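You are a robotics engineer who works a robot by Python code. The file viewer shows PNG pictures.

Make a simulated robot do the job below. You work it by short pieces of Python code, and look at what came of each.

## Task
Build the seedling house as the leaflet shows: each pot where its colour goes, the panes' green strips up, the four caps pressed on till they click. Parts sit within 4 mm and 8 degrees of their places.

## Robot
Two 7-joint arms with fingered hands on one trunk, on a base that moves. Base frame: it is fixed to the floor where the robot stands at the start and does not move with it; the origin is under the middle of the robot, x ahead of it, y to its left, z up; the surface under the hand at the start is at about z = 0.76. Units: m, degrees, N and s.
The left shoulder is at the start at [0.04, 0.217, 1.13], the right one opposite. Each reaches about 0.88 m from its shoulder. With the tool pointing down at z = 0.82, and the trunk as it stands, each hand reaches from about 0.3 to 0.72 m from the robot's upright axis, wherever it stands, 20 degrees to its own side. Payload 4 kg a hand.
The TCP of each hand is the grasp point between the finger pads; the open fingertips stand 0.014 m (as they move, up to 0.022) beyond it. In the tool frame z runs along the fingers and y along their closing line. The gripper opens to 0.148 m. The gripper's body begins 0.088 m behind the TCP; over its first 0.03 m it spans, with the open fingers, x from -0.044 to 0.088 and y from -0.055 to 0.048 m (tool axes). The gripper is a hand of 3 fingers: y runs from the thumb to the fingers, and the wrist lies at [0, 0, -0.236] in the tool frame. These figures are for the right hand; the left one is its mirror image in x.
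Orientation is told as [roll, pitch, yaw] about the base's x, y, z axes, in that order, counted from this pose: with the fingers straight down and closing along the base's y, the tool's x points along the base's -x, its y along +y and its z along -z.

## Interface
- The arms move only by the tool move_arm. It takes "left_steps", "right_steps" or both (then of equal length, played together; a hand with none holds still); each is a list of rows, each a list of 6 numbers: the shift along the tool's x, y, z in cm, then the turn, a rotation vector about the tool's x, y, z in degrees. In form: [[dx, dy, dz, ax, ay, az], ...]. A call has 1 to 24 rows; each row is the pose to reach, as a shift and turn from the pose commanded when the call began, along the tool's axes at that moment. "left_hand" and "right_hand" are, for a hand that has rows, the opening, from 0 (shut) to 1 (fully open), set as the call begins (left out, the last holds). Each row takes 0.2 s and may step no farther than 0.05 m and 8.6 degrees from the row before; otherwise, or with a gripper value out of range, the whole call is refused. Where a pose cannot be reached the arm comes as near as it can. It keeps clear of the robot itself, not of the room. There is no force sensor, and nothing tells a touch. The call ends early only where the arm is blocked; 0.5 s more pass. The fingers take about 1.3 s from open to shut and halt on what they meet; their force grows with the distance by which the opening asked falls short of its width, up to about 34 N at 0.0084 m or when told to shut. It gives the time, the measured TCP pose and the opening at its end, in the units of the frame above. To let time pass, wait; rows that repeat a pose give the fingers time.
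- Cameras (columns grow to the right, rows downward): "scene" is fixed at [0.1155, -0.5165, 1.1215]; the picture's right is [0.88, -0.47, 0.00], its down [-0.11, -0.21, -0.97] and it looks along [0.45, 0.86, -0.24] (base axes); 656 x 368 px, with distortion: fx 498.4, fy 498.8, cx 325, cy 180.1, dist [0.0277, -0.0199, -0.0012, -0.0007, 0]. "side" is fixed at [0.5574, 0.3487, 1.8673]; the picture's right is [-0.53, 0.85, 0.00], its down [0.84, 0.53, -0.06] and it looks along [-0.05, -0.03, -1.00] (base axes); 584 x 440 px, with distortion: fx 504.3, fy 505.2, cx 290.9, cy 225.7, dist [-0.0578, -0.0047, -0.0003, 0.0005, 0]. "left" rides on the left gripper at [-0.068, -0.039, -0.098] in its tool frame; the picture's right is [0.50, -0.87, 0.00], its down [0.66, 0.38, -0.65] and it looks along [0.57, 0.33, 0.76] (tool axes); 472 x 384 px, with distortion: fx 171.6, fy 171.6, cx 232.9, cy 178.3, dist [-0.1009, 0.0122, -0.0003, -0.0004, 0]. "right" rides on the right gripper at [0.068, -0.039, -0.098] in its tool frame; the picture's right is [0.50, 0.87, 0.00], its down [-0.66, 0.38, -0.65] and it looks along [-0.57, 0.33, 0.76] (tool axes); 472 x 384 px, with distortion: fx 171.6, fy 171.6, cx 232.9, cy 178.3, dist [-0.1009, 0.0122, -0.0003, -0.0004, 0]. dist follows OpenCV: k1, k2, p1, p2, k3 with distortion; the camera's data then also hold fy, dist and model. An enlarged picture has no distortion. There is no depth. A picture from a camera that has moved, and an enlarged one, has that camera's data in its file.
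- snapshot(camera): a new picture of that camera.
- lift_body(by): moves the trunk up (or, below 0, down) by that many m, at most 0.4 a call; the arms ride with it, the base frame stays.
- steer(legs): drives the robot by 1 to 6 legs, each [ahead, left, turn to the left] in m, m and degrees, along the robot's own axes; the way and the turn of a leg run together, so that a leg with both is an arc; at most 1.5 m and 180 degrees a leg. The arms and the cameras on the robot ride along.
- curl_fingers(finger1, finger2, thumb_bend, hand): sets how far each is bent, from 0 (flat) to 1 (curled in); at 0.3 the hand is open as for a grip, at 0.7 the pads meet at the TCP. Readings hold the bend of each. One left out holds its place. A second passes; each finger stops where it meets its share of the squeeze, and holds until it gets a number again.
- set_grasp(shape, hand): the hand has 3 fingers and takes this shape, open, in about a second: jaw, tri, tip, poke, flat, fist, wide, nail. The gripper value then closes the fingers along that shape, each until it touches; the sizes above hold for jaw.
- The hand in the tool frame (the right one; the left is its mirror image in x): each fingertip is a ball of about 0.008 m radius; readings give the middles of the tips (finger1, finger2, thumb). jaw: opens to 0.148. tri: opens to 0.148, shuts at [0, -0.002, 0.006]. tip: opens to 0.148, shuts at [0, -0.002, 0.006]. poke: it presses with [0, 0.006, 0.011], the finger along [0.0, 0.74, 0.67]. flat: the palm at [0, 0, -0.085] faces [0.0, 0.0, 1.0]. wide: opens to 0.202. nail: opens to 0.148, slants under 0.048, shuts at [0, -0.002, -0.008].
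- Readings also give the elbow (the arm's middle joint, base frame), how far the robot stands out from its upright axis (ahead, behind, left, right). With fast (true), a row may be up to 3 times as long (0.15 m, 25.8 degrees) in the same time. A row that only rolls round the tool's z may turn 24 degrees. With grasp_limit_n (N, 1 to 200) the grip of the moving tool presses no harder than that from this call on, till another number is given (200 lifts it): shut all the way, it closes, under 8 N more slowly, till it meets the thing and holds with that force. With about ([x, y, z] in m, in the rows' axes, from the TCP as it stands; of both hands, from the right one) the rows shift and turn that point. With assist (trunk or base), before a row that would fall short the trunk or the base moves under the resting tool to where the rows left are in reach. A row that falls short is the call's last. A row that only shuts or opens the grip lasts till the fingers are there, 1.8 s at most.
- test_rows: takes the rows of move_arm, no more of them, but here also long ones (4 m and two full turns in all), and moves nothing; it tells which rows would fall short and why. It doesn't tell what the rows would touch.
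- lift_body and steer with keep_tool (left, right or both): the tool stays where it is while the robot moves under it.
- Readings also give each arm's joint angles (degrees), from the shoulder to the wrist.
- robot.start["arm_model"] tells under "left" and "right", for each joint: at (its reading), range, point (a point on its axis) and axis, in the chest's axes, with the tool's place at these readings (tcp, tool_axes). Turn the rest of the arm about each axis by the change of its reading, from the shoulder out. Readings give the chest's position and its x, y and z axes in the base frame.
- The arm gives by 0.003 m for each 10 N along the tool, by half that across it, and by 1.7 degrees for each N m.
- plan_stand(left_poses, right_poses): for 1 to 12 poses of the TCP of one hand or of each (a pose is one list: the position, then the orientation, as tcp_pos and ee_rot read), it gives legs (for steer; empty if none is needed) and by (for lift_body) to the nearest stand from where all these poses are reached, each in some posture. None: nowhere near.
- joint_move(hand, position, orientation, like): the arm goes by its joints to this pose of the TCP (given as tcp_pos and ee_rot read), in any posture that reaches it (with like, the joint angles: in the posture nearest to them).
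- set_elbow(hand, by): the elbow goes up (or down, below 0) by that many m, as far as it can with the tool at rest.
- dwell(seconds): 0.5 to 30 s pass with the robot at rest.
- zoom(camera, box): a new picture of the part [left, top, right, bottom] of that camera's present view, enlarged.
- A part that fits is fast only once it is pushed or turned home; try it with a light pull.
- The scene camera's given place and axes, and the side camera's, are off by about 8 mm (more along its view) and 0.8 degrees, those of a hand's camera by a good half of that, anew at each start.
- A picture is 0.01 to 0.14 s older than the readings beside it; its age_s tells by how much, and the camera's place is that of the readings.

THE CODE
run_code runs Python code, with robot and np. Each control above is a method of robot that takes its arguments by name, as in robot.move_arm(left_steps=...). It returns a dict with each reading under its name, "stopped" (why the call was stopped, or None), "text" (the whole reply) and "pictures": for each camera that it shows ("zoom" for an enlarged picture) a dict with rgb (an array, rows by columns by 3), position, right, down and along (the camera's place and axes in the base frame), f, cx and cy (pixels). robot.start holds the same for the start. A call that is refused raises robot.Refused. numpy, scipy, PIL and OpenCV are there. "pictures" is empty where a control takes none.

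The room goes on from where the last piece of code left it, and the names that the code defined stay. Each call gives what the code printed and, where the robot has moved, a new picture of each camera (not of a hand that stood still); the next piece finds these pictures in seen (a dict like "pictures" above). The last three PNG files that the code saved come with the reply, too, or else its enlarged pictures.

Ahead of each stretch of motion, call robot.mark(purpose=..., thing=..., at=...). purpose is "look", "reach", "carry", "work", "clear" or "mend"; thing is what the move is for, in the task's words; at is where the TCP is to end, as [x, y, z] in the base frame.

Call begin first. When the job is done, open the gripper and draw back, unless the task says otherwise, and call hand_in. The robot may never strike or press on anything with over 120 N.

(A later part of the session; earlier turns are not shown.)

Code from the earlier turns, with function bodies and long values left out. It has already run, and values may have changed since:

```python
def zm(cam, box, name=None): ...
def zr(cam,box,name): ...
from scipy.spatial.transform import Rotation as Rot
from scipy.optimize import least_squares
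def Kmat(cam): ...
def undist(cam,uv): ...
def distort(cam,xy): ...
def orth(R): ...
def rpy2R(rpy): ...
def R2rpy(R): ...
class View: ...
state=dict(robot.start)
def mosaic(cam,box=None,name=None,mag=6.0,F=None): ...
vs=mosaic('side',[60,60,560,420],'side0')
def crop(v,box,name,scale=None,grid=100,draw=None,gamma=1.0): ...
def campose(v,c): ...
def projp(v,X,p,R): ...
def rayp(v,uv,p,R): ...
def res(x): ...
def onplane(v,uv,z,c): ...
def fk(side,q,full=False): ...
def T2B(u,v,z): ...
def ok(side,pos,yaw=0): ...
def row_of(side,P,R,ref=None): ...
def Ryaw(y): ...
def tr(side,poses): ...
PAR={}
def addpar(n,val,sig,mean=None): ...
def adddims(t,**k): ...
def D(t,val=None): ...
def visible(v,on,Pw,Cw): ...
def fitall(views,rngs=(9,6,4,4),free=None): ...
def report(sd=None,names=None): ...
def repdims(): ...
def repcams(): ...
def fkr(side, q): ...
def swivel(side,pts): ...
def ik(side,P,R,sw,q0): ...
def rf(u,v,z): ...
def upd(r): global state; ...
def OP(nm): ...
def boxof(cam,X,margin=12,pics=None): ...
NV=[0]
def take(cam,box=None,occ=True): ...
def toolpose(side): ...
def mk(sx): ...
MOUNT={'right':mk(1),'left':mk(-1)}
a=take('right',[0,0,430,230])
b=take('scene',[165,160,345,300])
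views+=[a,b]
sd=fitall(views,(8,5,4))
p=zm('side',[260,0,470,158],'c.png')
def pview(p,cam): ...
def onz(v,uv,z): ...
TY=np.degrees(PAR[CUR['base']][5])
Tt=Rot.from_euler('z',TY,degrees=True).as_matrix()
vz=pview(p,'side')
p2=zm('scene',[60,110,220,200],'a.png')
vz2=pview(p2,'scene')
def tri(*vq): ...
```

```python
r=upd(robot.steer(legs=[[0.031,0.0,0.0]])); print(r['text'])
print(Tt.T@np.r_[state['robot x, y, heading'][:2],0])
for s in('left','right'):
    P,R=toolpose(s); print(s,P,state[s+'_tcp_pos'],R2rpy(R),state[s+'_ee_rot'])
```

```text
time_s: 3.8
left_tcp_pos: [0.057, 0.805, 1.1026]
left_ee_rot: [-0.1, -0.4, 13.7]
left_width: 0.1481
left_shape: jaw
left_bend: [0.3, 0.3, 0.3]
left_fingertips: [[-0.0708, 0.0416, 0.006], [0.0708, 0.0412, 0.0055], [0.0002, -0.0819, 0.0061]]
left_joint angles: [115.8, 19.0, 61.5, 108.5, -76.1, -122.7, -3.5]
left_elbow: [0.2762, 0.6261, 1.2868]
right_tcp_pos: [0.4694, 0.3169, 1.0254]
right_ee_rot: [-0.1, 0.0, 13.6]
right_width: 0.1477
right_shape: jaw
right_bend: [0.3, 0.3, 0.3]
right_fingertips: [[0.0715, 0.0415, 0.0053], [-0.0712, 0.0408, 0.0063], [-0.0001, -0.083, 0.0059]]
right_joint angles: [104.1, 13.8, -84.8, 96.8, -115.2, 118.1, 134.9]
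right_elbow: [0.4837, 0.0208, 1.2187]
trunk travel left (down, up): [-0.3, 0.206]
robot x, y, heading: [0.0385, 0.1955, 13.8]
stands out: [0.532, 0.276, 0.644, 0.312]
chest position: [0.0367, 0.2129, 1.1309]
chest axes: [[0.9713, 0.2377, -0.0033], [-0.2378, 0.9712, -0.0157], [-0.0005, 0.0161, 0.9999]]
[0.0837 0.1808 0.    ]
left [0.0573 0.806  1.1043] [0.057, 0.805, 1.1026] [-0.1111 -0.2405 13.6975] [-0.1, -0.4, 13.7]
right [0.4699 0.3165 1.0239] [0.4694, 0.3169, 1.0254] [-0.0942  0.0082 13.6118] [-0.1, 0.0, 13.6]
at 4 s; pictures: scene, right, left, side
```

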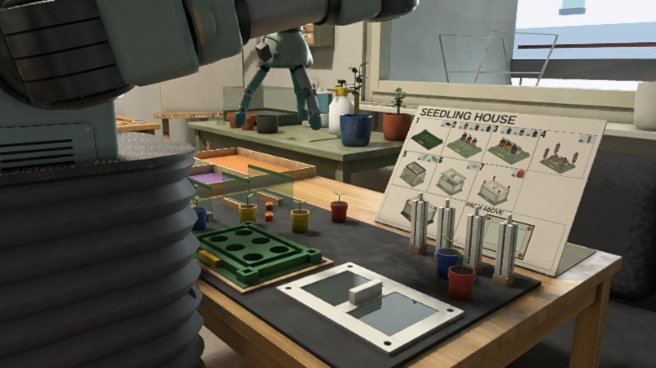

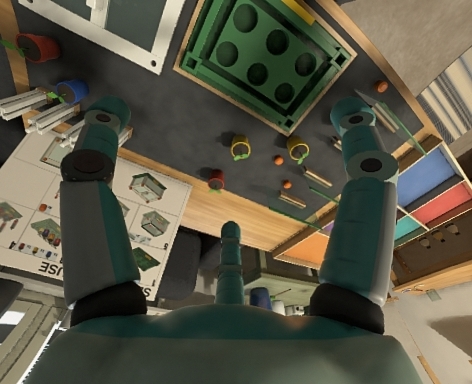

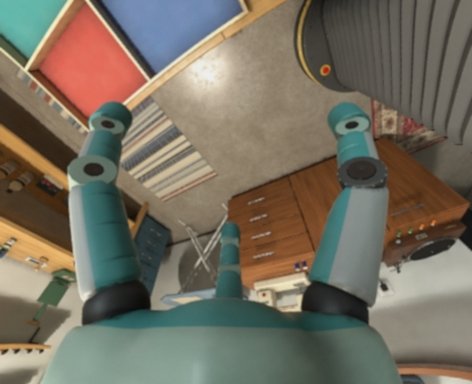

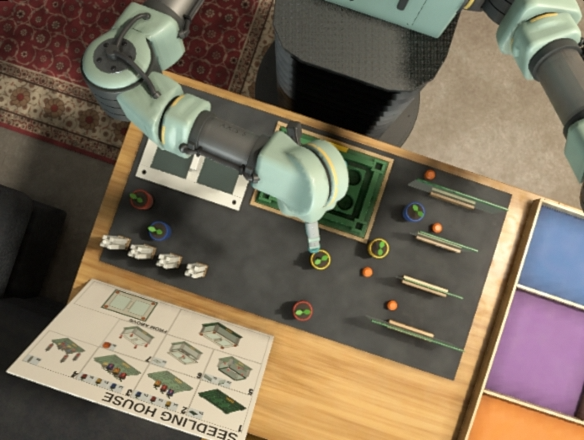

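```python
from scipy.spatial.transform import Slerp
def meas(side):
    P,R=toolpose(side); return (2*P+np.array(state[side+'_tcp_pos']))/3, orth(2*R+rpy2R(state[side+'_ee_rot']))
CMD={s:meas(s) for s in('left','right')}
def Rphi(phi): return Ryaw(TY+phi)
def dense(start,wps,blend=0.04):
    pts=[np.array(start[0],float)]+[np.array(w[0],float) for w in wps]; rots=Rot.from_matrix([start[1]]+[w[1] for w in wps])
    n=len(pts); sl=Slerp(np.arange(n),rots); out=[]; L=[max(np.linalg.norm(pts[i+1]-pts[i]),1e-9) for i in range(n-1)]
    bl=np.ones(n)*blend if np.isscalar(blend) else np.r_[0,blend,0]
    b=[0]+[min(bl[i],L[i-1]*0.5,L[i]*0.5) for i in range(1,n-1)]+[0]
    for i in range(n-1):
        s0,s1=b[i]/L[i],1-b[i+1]/L[i]
        for s in np.linspace(s0,s1,40): out.append((pts[i]+(pts[i+1]-pts[i])*s,i+s))
        if i<n-2:
            A=pts[i]+(pts[i+1]-pts[i])*s1; s2=b[i+1]/L[i+1]; B=pts[i+1]+(pts[i+2]-pts[i+1])*s2
            for s in np.linspace(0,1,20)[1:-1]: out.append(((1-s)**2*A+2*s*(1-s)*pts[i+1]+s*s*B,(1-s)**2*(i+s1)+2*s*(1-s)*(i+1)+s*s*(i+1+s2)))
    return np.array([o[0] for o in out]),sl(np.clip([o[1] for o in out],0,n-1))
def plan(side,wps,step=0.042,ang=7.8,blend=0.04,n=None,ease=(1,1),start=None):
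    P,R=dense(start or CMD[side],wps,blend)
    c=np.r_[0,np.cumsum(np.maximum(np.linalg.norm(np.diff(P,axis=0),axis=1)/step,np.degrees((R[:-1].inv()*R[1:]).magnitude())/ang)+1e-9)]
    def prof(k):
        w=np.ones(k)
        for e,sgn in zip(ease,(1,-1)):
            if e and k>=3:
                for j,f in enumerate((0.35,0.7) if k>=5 else (0.5,)): w[j if sgn>0 else k-1-j]=min(f,w[j if sgn>0 else k-1-j])
        return w
    k=1
    while prof(k).sum()<c[-1]-1e-6: k+=1
    k=max(k,n or 0); w=prof(k); s=np.cumsum(w)/w.sum()*c[-1]; s[-1]=c[-1]
    Pq=np.c_[[np.interp(s,c,P[:,i]) for i in range(3)]].T; Rq=Slerp(c,R)(np.clip(s,0,c[-1])).as_matrix()
    return list(zip(Pq,Rq))
LOG=[]
def play(left=None,right=None,test=True,**kw):
    paths={s:p for s,p in(('left',left),('right',right)) if p}; n=max(len(p) for p in paths.values()); assert n<=24,n
    paths={s:p+[p[-1]]*(n-len(p)) for s,p in paths.items()}
    rows={s+'_steps':[row_of(s,P,R) for P,R in p] for s,p in paths.items()}
    if test:
        t_=robot.test_rows(**rows)
        if 'every row is in reach' not in t_['text'] or 'fall short' in t_['text']: raise RuntimeError(t_['text'])
    r=upd(robot.move_arm(**rows,**kw))
    for s,p in paths.items():
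        CMD[s]=(p[-1][0].copy(),p[-1][1].copy()); P,R=meas(s); e=P-CMD[s][0]; er=Rot.from_matrix(R@CMD[s][1].T).as_rotvec(degrees=True)
        LOG.append((s,state['time_s'],CMD[s],P,R)); print(s,'rows',n,'t',state['time_s'],'at',P,'err mm',(e*1000).round(1),'deg',er.round(2),'width',state[s+'_width'],'q',state[s+'_joint angles'])
    return r
def sdf(sol,X):
    k,c,h=sol; X=X-np.array(c)
    q=np.abs(X)-np.array(h) if k=='b' else np.c_[np.hypot(X[:,0],X[:,1])-h[0],np.abs(X[:,2])-h[1]]
    return np.linalg.norm(np.maximum(q,0),axis=1)+np.minimum(q.max(1),0)
def tipz(r): return 0.014-0.008*((r-0.045)/0.037)**2
def handpts(side,P,R,width):
    r=width/2+0.008; h=View(); h.tp=np.array(P); h.tR=R; h.tips=np.array([[r*np.cos(a),r*np.sin(a),tipz(r)] for a in np.radians([30,150,270])])
    F=FING(h); a=np.linspace(0,2*np.pi,16,endpoint=False)
    pal=np.c_[0.04*np.cos(a),0.04*np.sin(a),0*a-0.096]@R.T+P; cam=(MOUNT[side][0]*1.08)@R.T+P
    return np.vstack([F,pal,cam]),np.r_[np.ones(len(F)+16)*0.011,0.02]
def obst(skip=()):
    out=[]
    for nm,on in CUR.items():
        if nm in skip: continue
        t_=OT[on]; s=solids(t_)
        if t_=='pot': s=s+[('c',(0,0,0.066),(0.019,0.008))]
        if t_[:4]=='pane': s=[('b',(0,0,-0.044),(0.0015,D(t_)['l'],0.044))]
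        if s: out.append((nm,opose(PAR[on]),s))
    return out+[o for o in FIXED if o[0] not in skip]
FIXED=[('rack'+i,(OP('pane'+i)-Z*0.078,Tt),[('b',(0,0,0),(0.0075,0.05 if i in'14' else 0.047,0.01))]) for i in'1234']
def clear(X,rad,skip=(),ob=None):
    best=(9,None)
    for nm,(p,R),ss in ob or obst(skip):
        Y=(X-p)@R
        for s in ss:
            d=(sdf(s,Y)-rad).min()
            if d<best[0]: best=(round(float(d),4),nm)
    return best
def pathclear(side,path,width,skip=(),held=None):
    ob=obst(skip); out=[]
    for P,R in path:
        X,rad=handpts(side,P,R,width)
        out.append(clear(X,rad,ob=ob))
    return min(out,key=lambda a:a[0])
GZ=0.039+0.012
for nm,side in(('blue1','left'),('yelB','left'),('red2','right'),('blue2','right')):
    print(nm,[(ph,clear(*handpts(side,OP(nm)+Z*GZ,Rphi(ph),0.056),skip=[nm])) for ph in range(0,120,10)])
# left arm swing by joints
u0,v0=0.081,0.181+0.017
tg=Tt.T@(OP('yelA')+Z*0.19)
for sw in(60,75):
    qL,e=ik('left',rf(*tg),Ryaw(60),sw,[106,13,-110,86,-95,74,10]); print(qL.round(0),e)
q0=np.array(state['left_joint angles'])
for s in np.linspace(0,1,11):
    P,R,pts,_=fkr('left',q0+(qL-q0)*s); print(round(s,1),P+[u0,v0,0],R[:,2].round(2),'elbow',(pts[3]+[u0,v0,0]).round(2))
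```

```text
blue1 [(0, (-0.0109, 'pane2')), (10, (-0.0067, 'pane2')), (20, (-0.001, 'pane2')), (30, (-0.001, 'pane1')), (40, (-0.0003, 'pane1')), (50, (0.0018, 'pane1')), (60, (0.0052, 'pane1')), (70, (0.0108, 'pane1')), (80, (0.0085, 'pane2')), (90, (0.0017, 'pane2')), (100, (-0.006, 'pane2')), (110, (-0.0124, 'pane2'))]
yelB [(0, (0.0125, 'base')), (10, (0.0179, 'base')), (20, (0.0171, 'pane3')), (30, (0.0172, 'pane3')), (40, (0.0208, 'pane3')), (50, (0.0187, 'base')), (60, (0.0137, 'base')), (70, (0.0095, 'base')), (80, (0.0062, 'base')), (90, (0.0042, 'base')), (100, (0.0046, 'base')), (110, (0.0078, 'base'))]
red2 [(0, (0.0094, 'blue2')), (10, (0.0051, 'blue2')), (20, (0.0035, 'blue2')), (30, (0.0051, 'blue2')), (40, (0.0094, 'blue2')), (50, (0.0156, 'blue2')), (60, (0.0229, 'blue2')), (70, (0.025, 'roof')), (80, (0.0274, 'roof')), (90, (0.0305, 'blue2')), (100, (0.0228, 'blue2')), (110, (0.0156, 'blue2'))]
blue2 [(0, (-0.001, 'post3')), (10, (-0.0058, 'post3')), (20, (-0.001, 'post3')), (30, (0.0058, 'post3')), (40, (0.0027, 'post2')), (50, (-0.0055, 'post2')), (60, (-0.0116, 'post2')), (70, (-0.0151, 'post2')), (80, (-0.0145, 'post2')), (90, (-0.0062, 'post2')), (100, (0.0007, 'post2')), (110, (0.0064, 'post3'))]
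[ 113.   15. -118.   83.  -89.   87.    3.] 2.706168622523819e-12
[ 105.   18. -103.   83. -106.  101.    1.] 2.0095036745715333e-11
0.0 [0.2425 0.7694 1.1115] [ 0.01  0.01 -1.  ] elbow [0.42 0.56 1.29]
0.1 [0.185  0.8444 1.2277] [-0.24  0.52 -0.82] elbow [0.42 0.55 1.29]
0.2 [0.1381 0.8468 1.3993] [-0.5   0.79 -0.35] elbow [0.42 0.55 1.29]
0.3 [0.1321 0.7558 1.5801] [-0.65  0.72  0.24] elbow [0.43 0.54 1.29]
0.4 [0.1841 0.5841 1.7114] [-0.61  0.33  0.72] elbow [0.43 0.53 1.28]
0.5 [0.2894 0.3756 1.7454] [-0.38 -0.22  0.9 ] elbow [0.44 0.52 1.28]
0.6 [0.4225 0.1898 1.6652] [-0.05 -0.71  0.7 ] elbow [0.45 0.51 1.27]
0.7 [0.5467 0.0786 1.4925] [ 0.23 -0.95  0.21] elbow [0.45 0.51 1.26]
0.8 [0.6291 0.0669 1.2791] [ 0.36 -0.85 -0.38] elbow [0.46 0.5  1.24]
0.9 [0.6524 0.1434 1.0855] [ 0.28 -0.48 -0.83] elbow [0.46 0.5  1.23]
1.0 [0.6206 0.2681 0.9565] [-0.  0. -1.] elbow [0.47 0.5  1.21]
at 4 s; pictures: none, as the robot has not moved
```

```python
def fl(x): return [float(a) for a in x]
a=take('right',[0,0,430,200]); views.append(a)
tg=OP('red2')+Z*0.17
robot.mark(purpose='reach',thing='red pot',at=fl(tg))
r=play(right=plan('right',[(tg,Rphi(60))]),right_hand=0.39)
print(state['right_fingertips'],state['right_bend'],state['left_tcp_pos'],state['chest position'],state['chest axes'],state['right_elbow'])
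```

```text
right rows 11 t 7.0 at [0.636  0.0134 0.9364] err mm [-0.2 -1.5 -0.2] deg [-0.17 -0.15  0.05] width 0.0565 q [103.8, 49.5, -105.0, 87.6, -112.9, 103.1, 34.4]
[[0.0317, 0.0177, 0.0061], [-0.0306, 0.0175, 0.0057], [-0.0001, -0.0367, 0.0054]] [0.55, 0.55, 0.55] [0.0593, 0.8045, 1.1029] [0.0376, 0.2101, 1.1302] [[0.9713, 0.2376, -0.0041], [-0.2377, 0.9712, -0.0144], [0.0006, 0.0149, 0.9999]] [0.4352, -0.1989, 1.1823]
at 7 s; pictures: scene, right, side, 267_zoom.png, 268_zoom.png, 269_zoom.png
```

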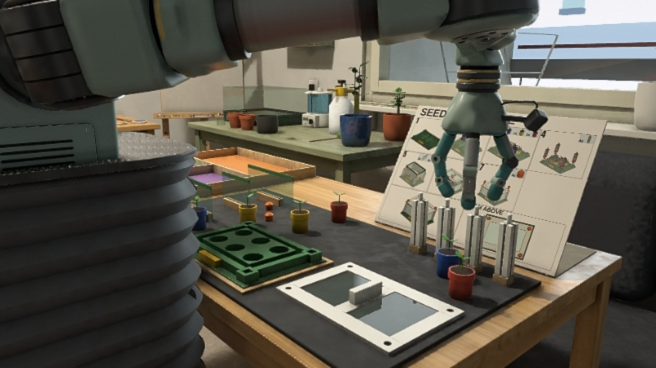

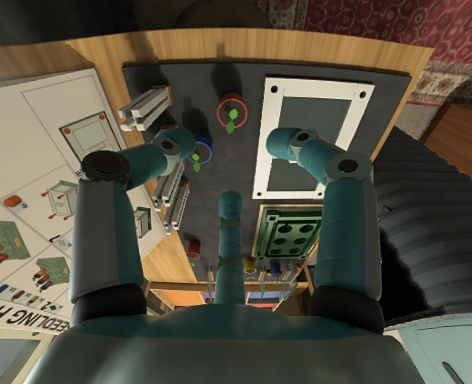

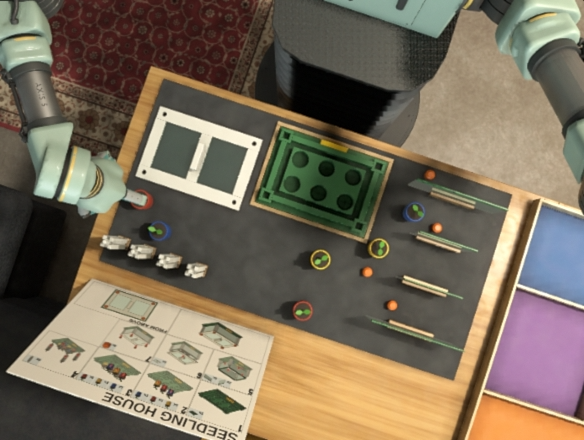

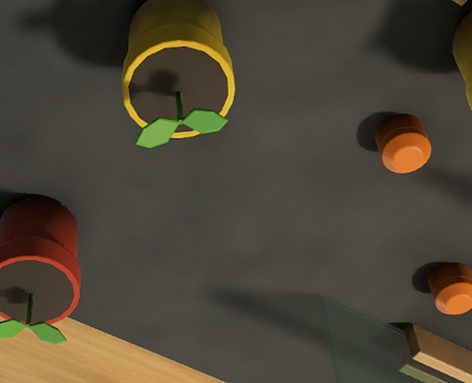

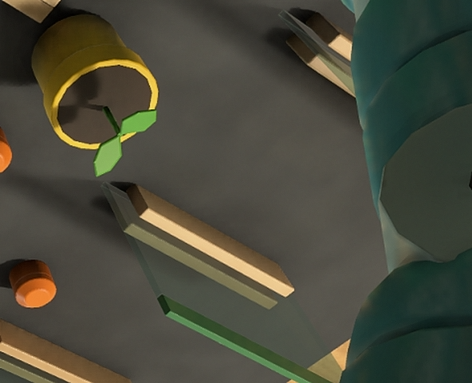

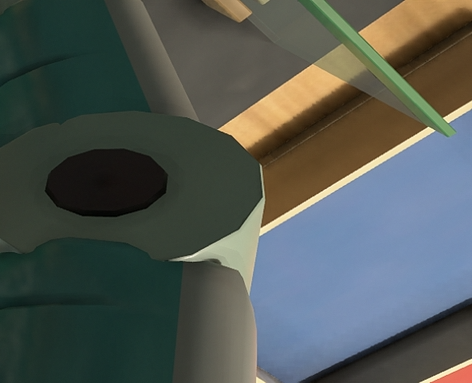

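```python
def tipz(r): return 0.006
a=take('right',[100,40,400,290]); b=take('side',[90,100,520,360]); views+=[a,b]
sd=fitall(views,(10,6,4)); report(sd,['base','roof','mat','red2','blue2','yelA','post1','pane4']); repdims(); repcams()
overlay(a,[0,0,a.img.shape[1],a.img.shape[0]],'a.png')
c=take('scene',[420,80,560,220]); h=View(); h.tp,h.tR=meas('right'); h.tips=np.array(state['right_fingertips'])
aa=np.linspace(0,2*np.pi,40); Cw,Rc=vpose(c)
dr=[(proj(c,FING(h)),(255,255,0))]+[(proj(c,h.tp+h.tR@t_+0.008*(np.outer(np.cos(aa),Rc[:,0])+np.outer(np.sin(aa),Rc[:,1]))),(255,0,255)) for t_ in h.tips]
crop(c,[0,0,c.img.shape[1],c.img.shape[0]],'b.png',draw=dr,gamma=0.6)
Cw,Rc=vpose(a); dr=[]
for t_ in h.tips:
    X=h.tp+h.tR@t_; d=(X-Cw)/np.linalg.norm(X-Cw); e1=np.cross(d,Rc[:,0]); e1/=np.linalg.norm(e1); e2=np.cross(d,e1); dr.append((proj(a,X+0.008*(np.outer(np.cos(aa),e1)+np.outer(np.sin(aa),e2))),(255,0,255)))
crop(a,[100,500,1600,1400],'c.png',draw=dr,gamma=0.6)
```

```text
n 13396 median|r| 0.48
n 13405 median|r| 0.43
n 13438 median|r| 0.39
base   [0.3921 0.3213 0.7915] uv [0.457  0.2194] tilt [-0. -0.] yaw 13.65 ('sd', array([0.63, 0.65, 2.01]))
roof   [0.4914 0.0638 0.7734] uv [ 0.4926 -0.0542] tilt [ 0.01 -0.  ] yaw 13.67 ('sd', array([0.62, 0.62, 2.02]))
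mat    [0.4949 0.3462 0.7669] uv [0.5627 0.2193] tilt [-0.    0.03] yaw 13.66 ('sd', array([0.58, 0.59, 2.02]))
red2   [0.6349 0.0146 0.767 ] uv [ 0.6203 -0.136 ] tilt [-0. -0.] yaw 0.00 ('sd', array([0.62, 0.62, 2.03]))
blue2  [0.6699 0.0851 0.7669] uv [ 0.671  -0.0758] tilt [-0. -0.] yaw -0.00 ('sd', array([0.58, 0.58, 2.03]))
yelA   [0.5385 0.4065 0.7669] uv [0.6194 0.2676] tilt [ 0. -0.] yaw -0.00 ('sd', array([0.59, 0.59, 2.03]))
post1  [0.7378 0.0234 0.7804] uv [ 0.7224 -0.1518] tilt [-0.13 -0.05] yaw 13.92 ('sd', array([0.64, 0.64, 2.02]))
pane4  [0.5646 0.6523 0.8546] uv [0.7029 0.5002] tilt [ 0.16 -0.78] yaw 13.67 ('sd', array([0.81, 0.81, 2.  ]))
base {'a': 68.2, 'b': 105.27, 'so': 13.23, 'si': 7.54, 'ta': 50.12, 'tb': 82.16, 'ha': 28.1, 'hb': 60.16, 'hr': 18.58, 'rw': 5.88, 'tz': 0.01, 'rz': -0.01, 'pz': -17.0}
frame {'a': 97.03, 'b': 134.0}
post {'w': 11.05, 's': 1.96, 'h': 90.26, 'pr': 4.0, 'ph': 104.93, 'tw': 6.0, 'tl': 14.0}
pot {'rb': 17.79, 'rr': 19.93, 'ri': 17.58, 'h': 44.81, 'hr': 33.23}
cap {'r': 9.88, 'hs': 14.45, 'rt': 5.75, 'h': 18.25}
paneL {'l': 99.27, 't': 1.31, 's': 9.76, 'h': 88.0}
paneS {'l': 61.98, 't': 1.37, 's': 9.51, 'h': 88.0}
roof {'a': 82.14, 'b': 120.23, 'ha': 68.16, 'hb': 105.23, 'hr': 5.2, 't': 5.44, 'ga': 30.0, 'gb': 7.0, 'gh': 22.0}
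mat {'a': 215.74, 'b': 410.61}
c_side [-3.14 -2.41 -3.12] [-0.42  -0.001 -0.023]
c_scene [ -0.6    2.11 -12.98] [ 0.79  -0.262 -0.677]
c_right [1.1  0.81 0.64] [ 0.264  0.203 -0.23 ]
c_left [ 3.17 -0.76 -0.07] [ 0.234 -0.074 -0.307]
n_right0 [ 0.22 -0.26 -0.09] [-0.033 -0.003 -0.028]
n_left0 [ 0.09 -0.02 -0.  ] [ 0.009 -0.003 -0.012]
n_right1 [-0.31  0.63 -0.23] [-0.008  0.056  0.056]
n_right3 [ 0.16 -0.25  0.28] [-0.025 -0.065 -0.028]
n_right4 [-0.03 -0.1   0.05] [ 0.077  0.02  -0.01 ]
at 7 s; pictures: a.png, b.png, c.png
```

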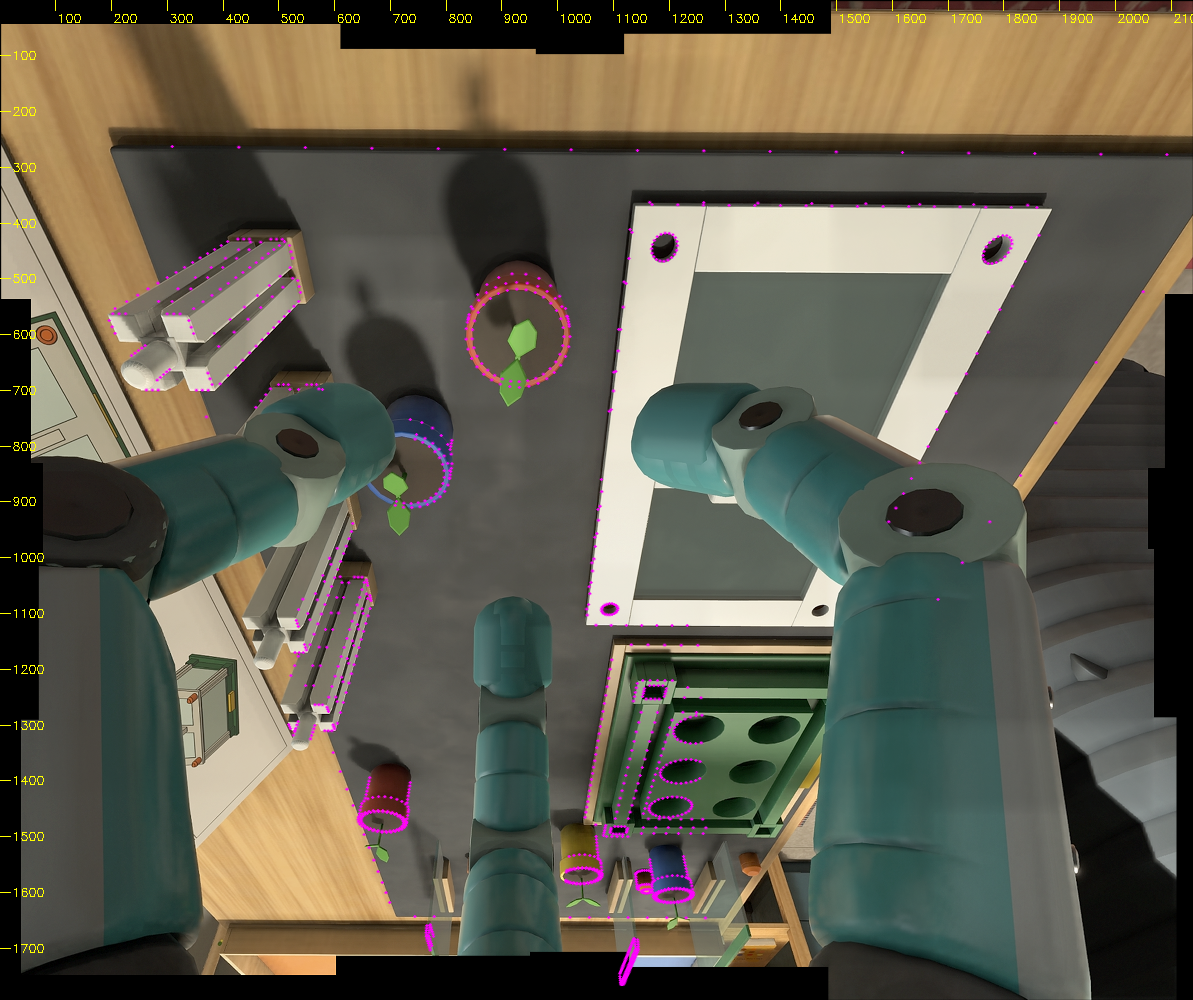

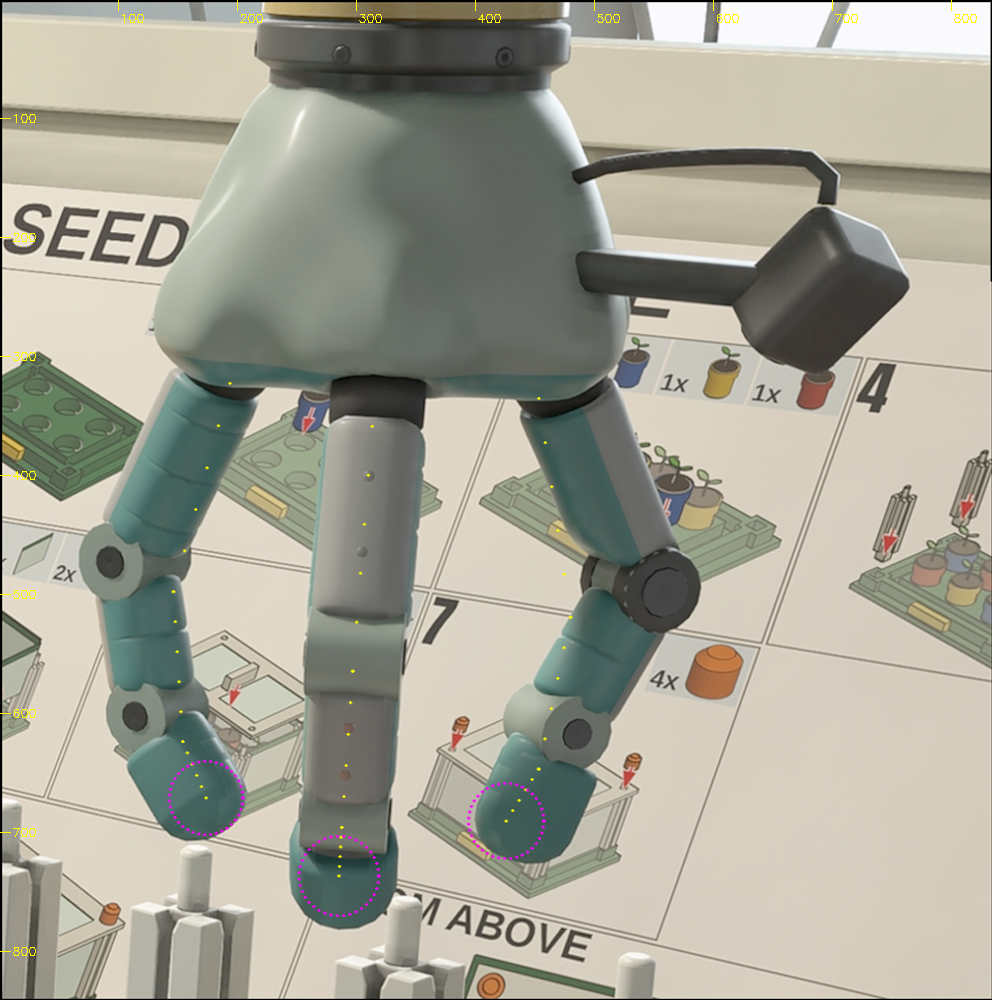

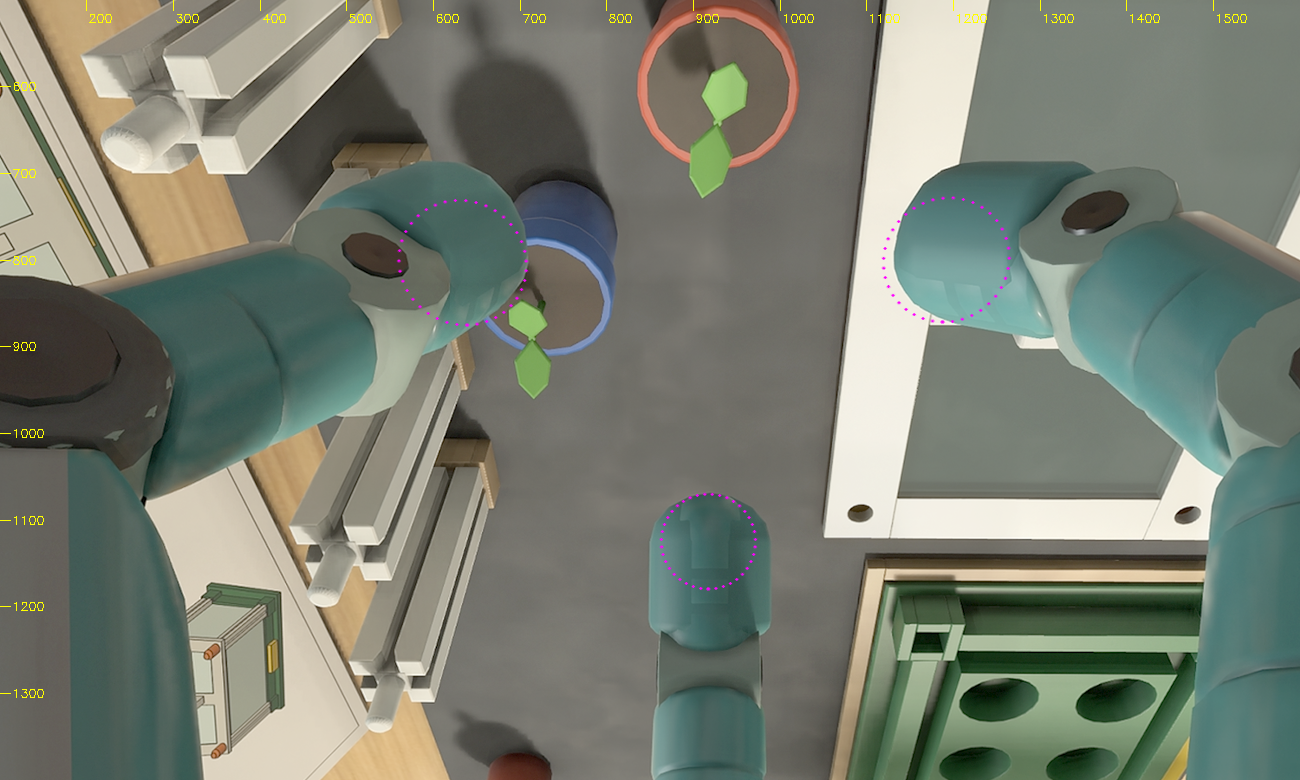

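```python
def FING(v):
    out=[]
    for tip in v.tips:
        r=np.hypot(tip[0],tip[1]); e=np.array([tip[0],tip[1],0])/max(r,1e-6)
        c=np.radians(np.interp(r,[0.008,0.036,0.082],[-48,-33,12])); dip=np.array([r-0.019*np.sin(c),tip[2]-0.019*np.cos(c)]); b0=np.array([0.036,-0.085])
        d=dip-b0; L=min(np.linalg.norm(d),0.0849); a=np.arctan2(d[0],d[1])+np.arccos(np.clip((0.051**2+L*L-0.034**2)/(2*0.051*L),-1,1)); pip=b0+0.051*np.array([np.sin(a),np.cos(a)])
        J=[e*q[0]+Z*q[1] for q in(b0,pip,dip,(r,tip[2]))]
        for p,q in zip(J[:-1],J[1:]):
            for w in np.linspace(0,1,6): out.append(v.tp+v.tR@(p+(q-p)*w))
    return np.array(out)
GZ=0.039+0.006
for nm,side in(('blue1','left'),('yelB','left'),('red2','right'),('blue2','right')):
    print(nm,[(ph,clear(*handpts(side,OP(nm)+Z*GZ,Rphi(ph),0.052),skip=[nm])) for ph in range(0,120,5)])
dr=[(proj(c,FING(h)),(255,255,0))]
crop(c,[0,0,c.img.shape[1],c.img.shape[0]],'b.png',draw=dr,gamma=0.6,scale=0.8)
```

```text
blue1 [(0, (-0.0121, 'pane2')), (5, (-0.0124, 'pane2')), (10, (-0.0121, 'pane2')), (15, (-0.012, 'pane1')), (20, (-0.0119, 'pane1')), (25, (-0.0112, 'pane1')), (30, (-0.011, 'pane1')), (35, (-0.0112, 'pane1')), (40, (-0.0119, 'pane1')), (45, (-0.012, 'pane1')), (50, (-0.0104, 'pane1')), (55, (-0.0083, 'pane1')), (60, (-0.0036, 'pane1')), (65, (0.0016, 'pane1')), (70, (0.0068, 'pane1')), (75, (0.0116, 'pane2')), (80, (0.0085, 'pane2')), (85, (0.0051, 'pane2')), (90, (0.0016, 'pane2')), (95, (-0.0022, 'pane2')), (100, (-0.006, 'pane2')), (105, (-0.0099, 'pane2')), (110, (-0.0122, 'pane2')), (115, (-0.0113, 'pane2'))]
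yelB [(0, (0.0136, 'base')), (5, (0.016, 'pane3')), (10, (0.0116, 'pane3')), (15, (0.0078, 'pane3')), (20, (0.0049, 'pane3')), (25, (0.0038, 'pane3')), (30, (0.005, 'pane3')), (35, (0.0079, 'pane3')), (40, (0.012, 'pane3')), (45, (0.0167, 'pane3')), (50, (0.0199, 'base')), (55, (0.0175, 'base')), (60, (0.0152, 'base')), (65, (0.0132, 'base')), (70, (0.0113, 'base')), (75, (0.0097, 'base')), (80, (0.0083, 'base')), (85, (0.0072, 'base')), (90, (0.0064, 'base')), (95, (0.0063, 'base')), (100, (0.0068, 'base')), (105, (0.0079, 'base')), (110, (0.0094, 'base')), (115, (0.0114, 'base'))]
red2 [(0, (0.0027, 'blue2')), (5, (-0.0008, 'blue2')), (10, (-0.0035, 'blue2')), (15, (-0.0049, 'blue2')), (20, (-0.0053, 'blue2')), (25, (-0.0049, 'blue2')), (30, (-0.0034, 'blue2')), (35, (-0.0007, 'blue2')), (40, (0.0028, 'blue2')), (45, (0.007, 'blue2')), (50, (0.0115, 'blue2')), (55, (0.0163, 'blue2')), (60, (0.0211, 'blue2')), (65, (0.0256, 'post1')), (70, (0.0235, 'post1')), (75, (0.0219, 'post1')), (80, (0.0208, 'post1')), (85, (0.0201, 'post1')), (90, (0.0202, 'post1')), (95, (0.0216, 'post1')), (100, (0.0209, 'blue2')), (105, (0.0162, 'blue2')), (110, (0.0114, 'blue2')), (115, (0.0069, 'blue2'))]
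blue2 [(0, (-0.0077, 'post3')), (5, (-0.0121, 'post3')), (10, (-0.0162, 'post3')), (15, (-0.0131, 'post3')), (20, (-0.0092, 'post3')), (25, (-0.005, 'post3')), (30, (-0.0006, 'post3')), (35, (0.0041, 'post3')), (40, (0.0027, 'post2')), (45, (-0.0015, 'post2')), (50, (-0.0056, 'post2')), (55, (-0.0096, 'post2')), (60, (-0.0125, 'post2')), (65, (-0.0164, 'post2')), (70, (-0.0194, 'post2')), (75, (-0.0202, 'post2')), (80, (-0.0162, 'post2')), (85, (-0.0115, 'post2')), (90, (-0.0063, 'post2')), (95, (-0.0027, 'post2')), (100, (0.0008, 'post2')), (105, (0.0041, 'post2')), (110, (0.0017, 'post3')), (115, (-0.0031, 'post3'))]
at 7 s; pictures: b.png
```

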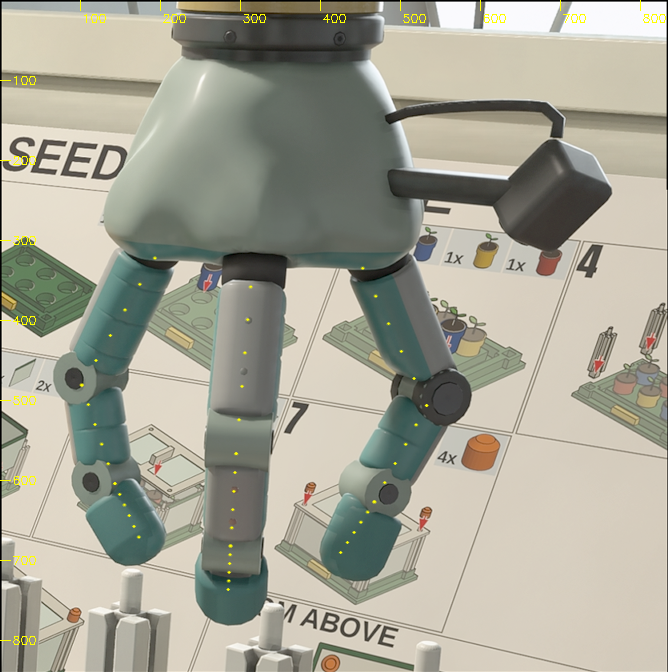

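```python
tg=OP('yelA')+Z*0.19
robot.mark(purpose='reach',thing='yellow pot',at=fl(tg))
try:
    r=upd(robot.joint_move(hand='left',position=fl(tg),orientation=[0,0,float(TY+60)],like=fl(qL))); print(r['text'])
    CMD['left']=(tg.copy(),Rphi(60)); print(meas('left')[0]-tg)
except robot.Refused as e: print('refused',e)
```

```text
refused it found no way there; nothing moved
at 7 s; pictures: scene, side
```

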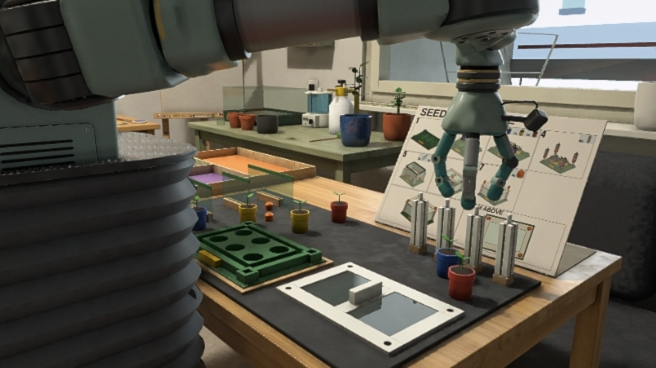

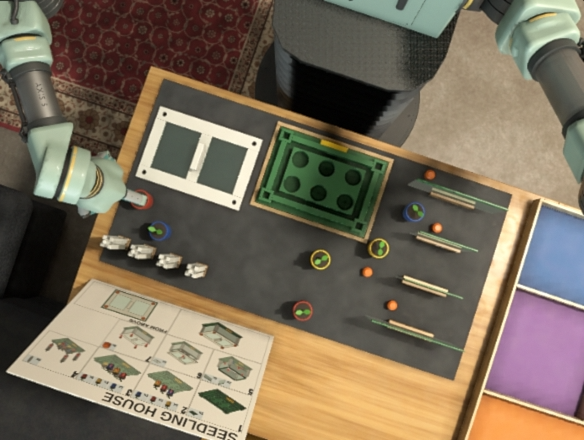

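```python
q0=np.array(state['left_joint angles'])
tg=OP('yelA')+Z*0.19; tgt=Tt.T@tg
qL,e=ik('left',rf(*tgt),Ryaw(60),80,[105,18,-103,83,90,-101,-100]); print(qL.round(0),e)
def jp(qa,qb,n=11):
    out=[fkr('left',qa+(qb-qa)*s) for s in np.linspace(0,1,n)]; return out
def dev(o):
    P=np.array([a[0] for a in o]); d=P[-1]-P[0]; t_=np.clip((P-P[0])@d/(d@d),0,1); return np.linalg.norm(P-P[0]-np.outer(t_,d),axis=1)
o=jp(q0,qL); print('direct',dev(o).round(2),[a[1][2,2].round(2) for a in o])
def cost(qv):
    o1,o2=jp(q0,qv,9),jp(qv,qL,9); P=np.array([a[0] for a in o1+o2]); 
    return np.r_[dev(o1)*3,dev(o2)*3,[np.linalg.norm(a[1][:2,2])*0.3 for a in o1+o2],np.diff(P,axis=0).ravel()*3,np.maximum(0,0.96-P[:,2])*30,(qv-(q0+qL)/2)*0.002,np.maximum(0,25-qv[3])*0.1,np.maximum(0,abs(qv[5])-150)*0.1]
s=least_squares(cost,[85,20,-20,30,5,-140,-50]); qv=s.x; print(qv.round(0))
for a_,b_ in((q0,qv),(qv,qL)):
    o=jp(a_,b_,7); print(dev(o).round(2))
    for P,R,pts,_ in o: print(P+[u0,v0,0],R[:,2].round(2),'elbow',(pts[3]+[u0,v0,0]).round(2))
```

```text
[ 102.   19.  -98.   83.  135. -106. -113.] 1.8041124150158794e-12
direct [0.   0.13 0.28 0.42 0.55 0.6  0.56 0.45 0.3  0.14 0.  ] [np.float64(-1.0), np.float64(-0.85), np.float64(-0.47), np.float64(-0.03), np.float64(0.29), np.float64(0.37), np.float64(0.18), np.float64(-0.19), np.float64(-0.6), np.float64(-0.9), np.float64(-1.0)]
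[ 119.  -17.   41.   25.  -22. -151.  -58.]
[0.   0.09 0.14 0.16 0.14 0.08 0.  ]
[0.2433 0.7706 1.1099] [ 0.01  0.01 -1.  ] elbow [0.42 0.56 1.29]
[0.3295 0.8005 1.178 ] [ 0.03  0.19 -0.98] elbow [0.43 0.52 1.3 ]
[0.4264 0.7884 1.2442] [ 0.08  0.33 -0.94] elbow [0.43 0.48 1.31]
[0.5201 0.7363 1.2982] [ 0.14  0.43 -0.89] elbow [0.44 0.44 1.31]
[0.5985 0.6529 1.3321] [ 0.19  0.49 -0.85] elbow [0.44 0.4  1.32]
[0.6534 0.5511 1.3419] [ 0.22  0.55 -0.81] elbow [0.43 0.36 1.32]
[0.6812 0.4454 1.3278] [ 0.23  0.61 -0.76] elbow [0.42 0.33 1.32]
[0.   0.05 0.11 0.15 0.18 0.14 0.  ]
[0.6812 0.4454 1.3278] [ 0.23  0.61 -0.76] elbow [0.42 0.33 1.32]
[0.7181 0.4594 1.3647] [ 0.49  0.49 -0.72] elbow [0.43 0.35 1.31]
[0.7498 0.4307 1.4095] [ 0.74  0.38 -0.56] elbow [0.44 0.38 1.3 ]
[0.7717 0.3559 1.4076] [ 0.86  0.2  -0.46] elbow [0.45 0.41 1.28]
[0.7754 0.2713 1.3129] [ 0.82  0.02 -0.57] elbow [0.46 0.43 1.26]
[0.7333 0.2345 1.1368] [ 0.54 -0.05 -0.84] elbow [0.47 0.47 1.23]
[0.6194 0.2676 0.9569] [ 0. -0. -1.] elbow [0.47 0.5  1.2 ]
at 7 s; pictures: none, as the robot has not moved
```

```python
def ik2(side,P,R,sw,q0):
    def f(q):
        p,r,pts,_=fkr(side,q); return np.r_[(p-P)*1000,Rot.from_matrix(r@R.T).as_rotvec(degrees=True)*3,((swivel(side,pts)-sw+180)%360-180)*0.3,(q-q0)*1e-3]
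    s=least_squares(f,np.array(q0,float)); return s.x,np.abs(s.fun[:7]).max()
for via,tilt in(((0.68,0.62,0.97),15),((0.66,0.68,0.99),25)):
    via=np.array(via); d=via[:2]-[0.125,0.416]; d/=np.linalg.norm(d)
    Rv=Rot.from_rotvec(np.radians(tilt)*np.array([d[1],-d[0],0])).as_matrix()@Ryaw(30)
    viaP=via+Rv[:,2]*0.236+Z*0.236
    Ps,Rs,_,_=fkr('left',q0); q=q0.copy(); print('via',viaP)
    A=[(Ps+[u0,v0,0],Rs,-85),(viaP,Rv,-180),(tgt,Ryaw(60),-280)]
    for i in range(2):
        sl=Slerp([0,1],Rot.from_matrix([A[i][1],A[i+1][1]]))
        for s in np.linspace(0,1,9)[1:]:
            w=s**2 if i==0 else 1-(1-s)**2
            q,e=ik2('left',rf(*(A[i][0]+(A[i+1][0]-A[i][0])*s)),sl(s).as_matrix(),A[i][2]+(A[i+1][2]-A[i][2])*w,q); print(i,round(s,2),q.round(0),round(e,1))
```

```text
via [0.7373 0.6411 0.978 ]
0 0.12 [ 112.   12.   67.  109.  -71. -124.    9.] 0.0
0 0.25 [ 107.    7.   69.  108.  -62. -129.   24.] 0.0
0 0.38 [ 100.    3.   68.  105.  -47. -138.   44.] 0.0
0 0.5 [  92.    1.   64.  100.  -24. -153.   70.] 0.0
0 0.62 [  85.    1.   57.   93.   15. -180.  114.] 0.6
0 0.75 [  80.    1.   51.   84.   29. -180.  133.] 3.0
0 0.88 [  74.    7.   37.   71.   51. -180.  158.] 3.7
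0 1.0 [  73.   19.    6.   55.   62. -150.  161.] 0.0
1 0.12 [  70.   26.  -16.   64.  100. -164.  197.] 0.0
1 0.25 [  73.   32.  -36.   71.  116. -157.  212.] 0.0
1 0.38 [  80.   35.  -55.   76.  121. -143.  219.] 0.0
1 0.5 [  88.   35.  -72.   80.  125. -130.  224.] 0.0
1 0.62 [  95.   33.  -85.   82.  128. -120.  229.] 0.0
1 0.75 [  99.   29.  -93.   84.  131. -112.  234.] 0.0
1 0.88 [ 102.   24.  -97.   84.  134. -108.  240.] 0.0
1 1.0 [ 102.   19.  -98.   83.  135. -106.  247.] 0.0
via [0.7494 0.7241 1.0121]
0 0.12 [ 113.   14.   66.  107.  -69. -125.   10.] 0.0
0 0.25 [ 108.   10.   68.  105.  -58. -131.   26.] 0.0
0 0.38 [ 101.    7.   67.  101.  -42. -139.   45.] 0.0
0 0.5 [  94.    6.   63.   96.  -20. -152.   69.] 0.0
0 0.62 [  85.    8.   55.   88.   12. -168.  103.] 0.0
0 0.75 [  79.   11.   44.   79.   44. -180.  137.] 0.2
0 0.88 [  74.   18.   28.   67.   45. -156.  139.] 0.0
0 1.0 [  76.   26.    6.   50.   46. -129.  140.] 0.0
1 0.12 [  72.   31.  -15.   63.   79. -144.  173.] 0.0
1 0.25 [  74.   36.  -35.   71.  103. -148.  198.] 0.0
1 0.38 [  81.   39.  -55.   77.  115. -141.  212.] 0.0
1 0.5 [  89.   39.  -72.   81.  121. -131.  221.] 0.0
1 0.62 [  96.   36.  -85.   84.  126. -121.  228.] 0.0
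1 0.75 [ 100.   30.  -93.   85.  130. -114.  234.] 0.0
1 0.88 [ 102.   25.  -97.   85.  133. -108.  240.] 0.0
1 1.0 [ 102.   19.  -98.   83.  135. -106.  247.] 0.0
at 7 s; pictures: none, as the robot has not moved
```

```python
def cost(qv):
    o1,o2=jp(q0,qv,9),jp(qv,qL,9); P=np.array([a[0] for a in o1+o2])
    return np.r_[dev(o1)*3,dev(o2)*3,np.maximum(0,np.r_[dev(o1),dev(o2)]-0.13)*30,[np.linalg.norm(a[1][:2,2])*0.3 for a in o1+o2],np.diff(P,axis=0).ravel()*4,np.maximum(0,0.96-P[:,2])*30,(qv[6]+58)*0.01,np.maximum(0,25-qv[3])*0.1,np.maximum(0,abs(qv[5])-150)*0.1]
best=[]
for st in([76,26,6,50,46,-129,-58],[72,31,-15,45,79,-144,-58],[80,30,-40,40,100,-140,-58],[85,10,40,40,20,-150,-58]):
    s=least_squares(cost,st); best.append((s.cost,s.x)); print(round(s.cost,2),s.x.round(0))
qv=min(best,key=lambda a:a[0])[1]
for a_,b_ in((q0,qv),(qv,qL)):
    o=jp(a_,b_,7); print(dev(o).round(2))
    for P,R,pts,_ in o: print(P+[u0,v0,0],R[:,2].round(2),'elbow',(pts[3]+[u0,v0,0]).round(2))
```

```text
1.55 [   9.   60.   64.   89.  122. -151.  -58.]
1.55 [   9.   60.   64.   89.  122. -151.  -58.]
1.55 [   9.   60.   64.   89.  122. -151.  -58.]
1.55 [   9.   60.   64.   89.  122. -151.  -58.]
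[0.   0.04 0.08 0.1  0.1  0.06 0.  ]
[0.2433 0.7706 1.1099] [ 0.01  0.01 -1.  ] elbow [0.42 0.56 1.29]
[0.2894 0.8682 1.0695] [ 0.08  0.29 -0.95] elbow [0.43 0.6  1.19]
[0.3221 0.9471 1.0472] [ 0.18  0.51 -0.84] elbow [0.41 0.63 1.09]
[0.3514 0.9937 1.0379] [ 0.33  0.6  -0.73] elbow [0.36 0.67 1.02]
[0.3789 1.0012 1.0314] [ 0.51  0.55 -0.66] elbow [0.29 0.7  0.97]
[0.3983 0.9706 1.0213] [ 0.64  0.35 -0.69] elbow [0.22 0.72 0.96]
[0.4011 0.9102 1.0097] [ 0.65  0.05 -0.76] elbow [0.16 0.74 0.97]
[0.   0.08 0.11 0.1  0.05 0.02 0.  ]
[0.4011 0.9102 1.0097] [ 0.65  0.05 -0.76] elbow [0.16 0.74 0.97]
[0.5242 0.7867 0.9654] [ 0.6  -0.27 -0.76] elbow [0.23 0.72 0.95]
[0.6147 0.6293 0.9605] [ 0.45 -0.5  -0.74] elbow [0.3  0.68 0.96]
[0.6537 0.4681 0.9756] [ 0.24 -0.59 -0.77] elbow [0.37 0.64 0.99]
[0.6474 0.3376 0.9842] [ 0.06 -0.52 -0.85] elbow [0.43 0.59 1.05]
[0.625  0.2661 0.9731] [-0.03 -0.31 -0.95] elbow [0.46 0.55 1.12]
[0.6194 0.2676 0.9569] [ 0. -0. -1.] elbow [0.47 0.5  1.2 ]
at 7 s; pictures: none, as the robot has not moved
```

```python
Pv,Rv,_,_=fkr('left',qv); Pv=Tt@(Pv+[u0,v0,0]); Rv=Tt@Rv
robot.mark(purpose='reach',thing='yellow pot',at=fl(tg))
try:
    r=upd(robot.joint_move(hand='left',position=fl(Pv),orientation=fl(R2rpy(Rv)),like=fl(qv))); print(state['time_s'],state['left_tcp_pos'],state['left_joint angles'])
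    if np.abs(np.array(state['left_joint angles'])-qv).max()<25 and not r['stopped']:
        r=upd(robot.joint_move(hand='left',position=fl(tg),orientation=[0,0,float(TY+60)],like=fl(qL))); print(r['text'])
        CMD['left']=(tg.copy(),Rphi(60)); print(meas('left')[0]-tg)
except robot.Refused as e: print('refused',e)
```

```text
12.8 [0.1748, 0.9789, 1.0103] [0.0, 63.1, 66.1, 88.9, 118.9, -140.0, -63.9]
time_s: 18.4
left_tcp_pos: [0.5376, 0.406, 0.9576]
left_ee_rot: [-0.1, 0.2, 73.9]
left_width: 0.1481
left_shape: jaw
left_bend: [0.3, 0.3, 0.3]
left_fingertips: [[-0.0708, 0.0416, 0.006], [0.0708, 0.0412, 0.0055], [0.0002, -0.0819, 0.0061]]
left_joint angles: [102.2, 19.5, -97.1, 85.3, 135.3, -107.4, -110.8]
left_elbow: [0.3373, 0.5877, 1.1979]
right_tcp_pos: [0.6358, 0.013, 0.9366]
right_ee_rot: [-0.2, 0.2, 73.8]
right_width: 0.0565
right_shape: jaw
right_bend: [0.55, 0.55, 0.55]
right_fingertips: [[0.0317, 0.0177, 0.0061], [-0.0306, 0.0175, 0.0057], [-0.0001, -0.0367, 0.0054]]
right_joint angles: [104.0, 49.7, -104.9, 88.1, -113.0, 103.4, 34.6]
right_elbow: [0.4341, -0.1961, 1.182]
trunk travel left (down, up): [-0.3, 0.206]
robot x, y, heading: [0.0385, 0.1955, 13.8]
stands out: [0.634, 0.276, 0.394, 0.535]
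chest position: [0.039, 0.2107, 1.129]
chest axes: [[0.9713, 0.2377, -0.005], [-0.2377, 0.9712, -0.0132], [0.0018, 0.0141, 0.9999]]
[-0.0003 -0.0002  0.0005]
at 18 s; pictures: scene, left, side
```

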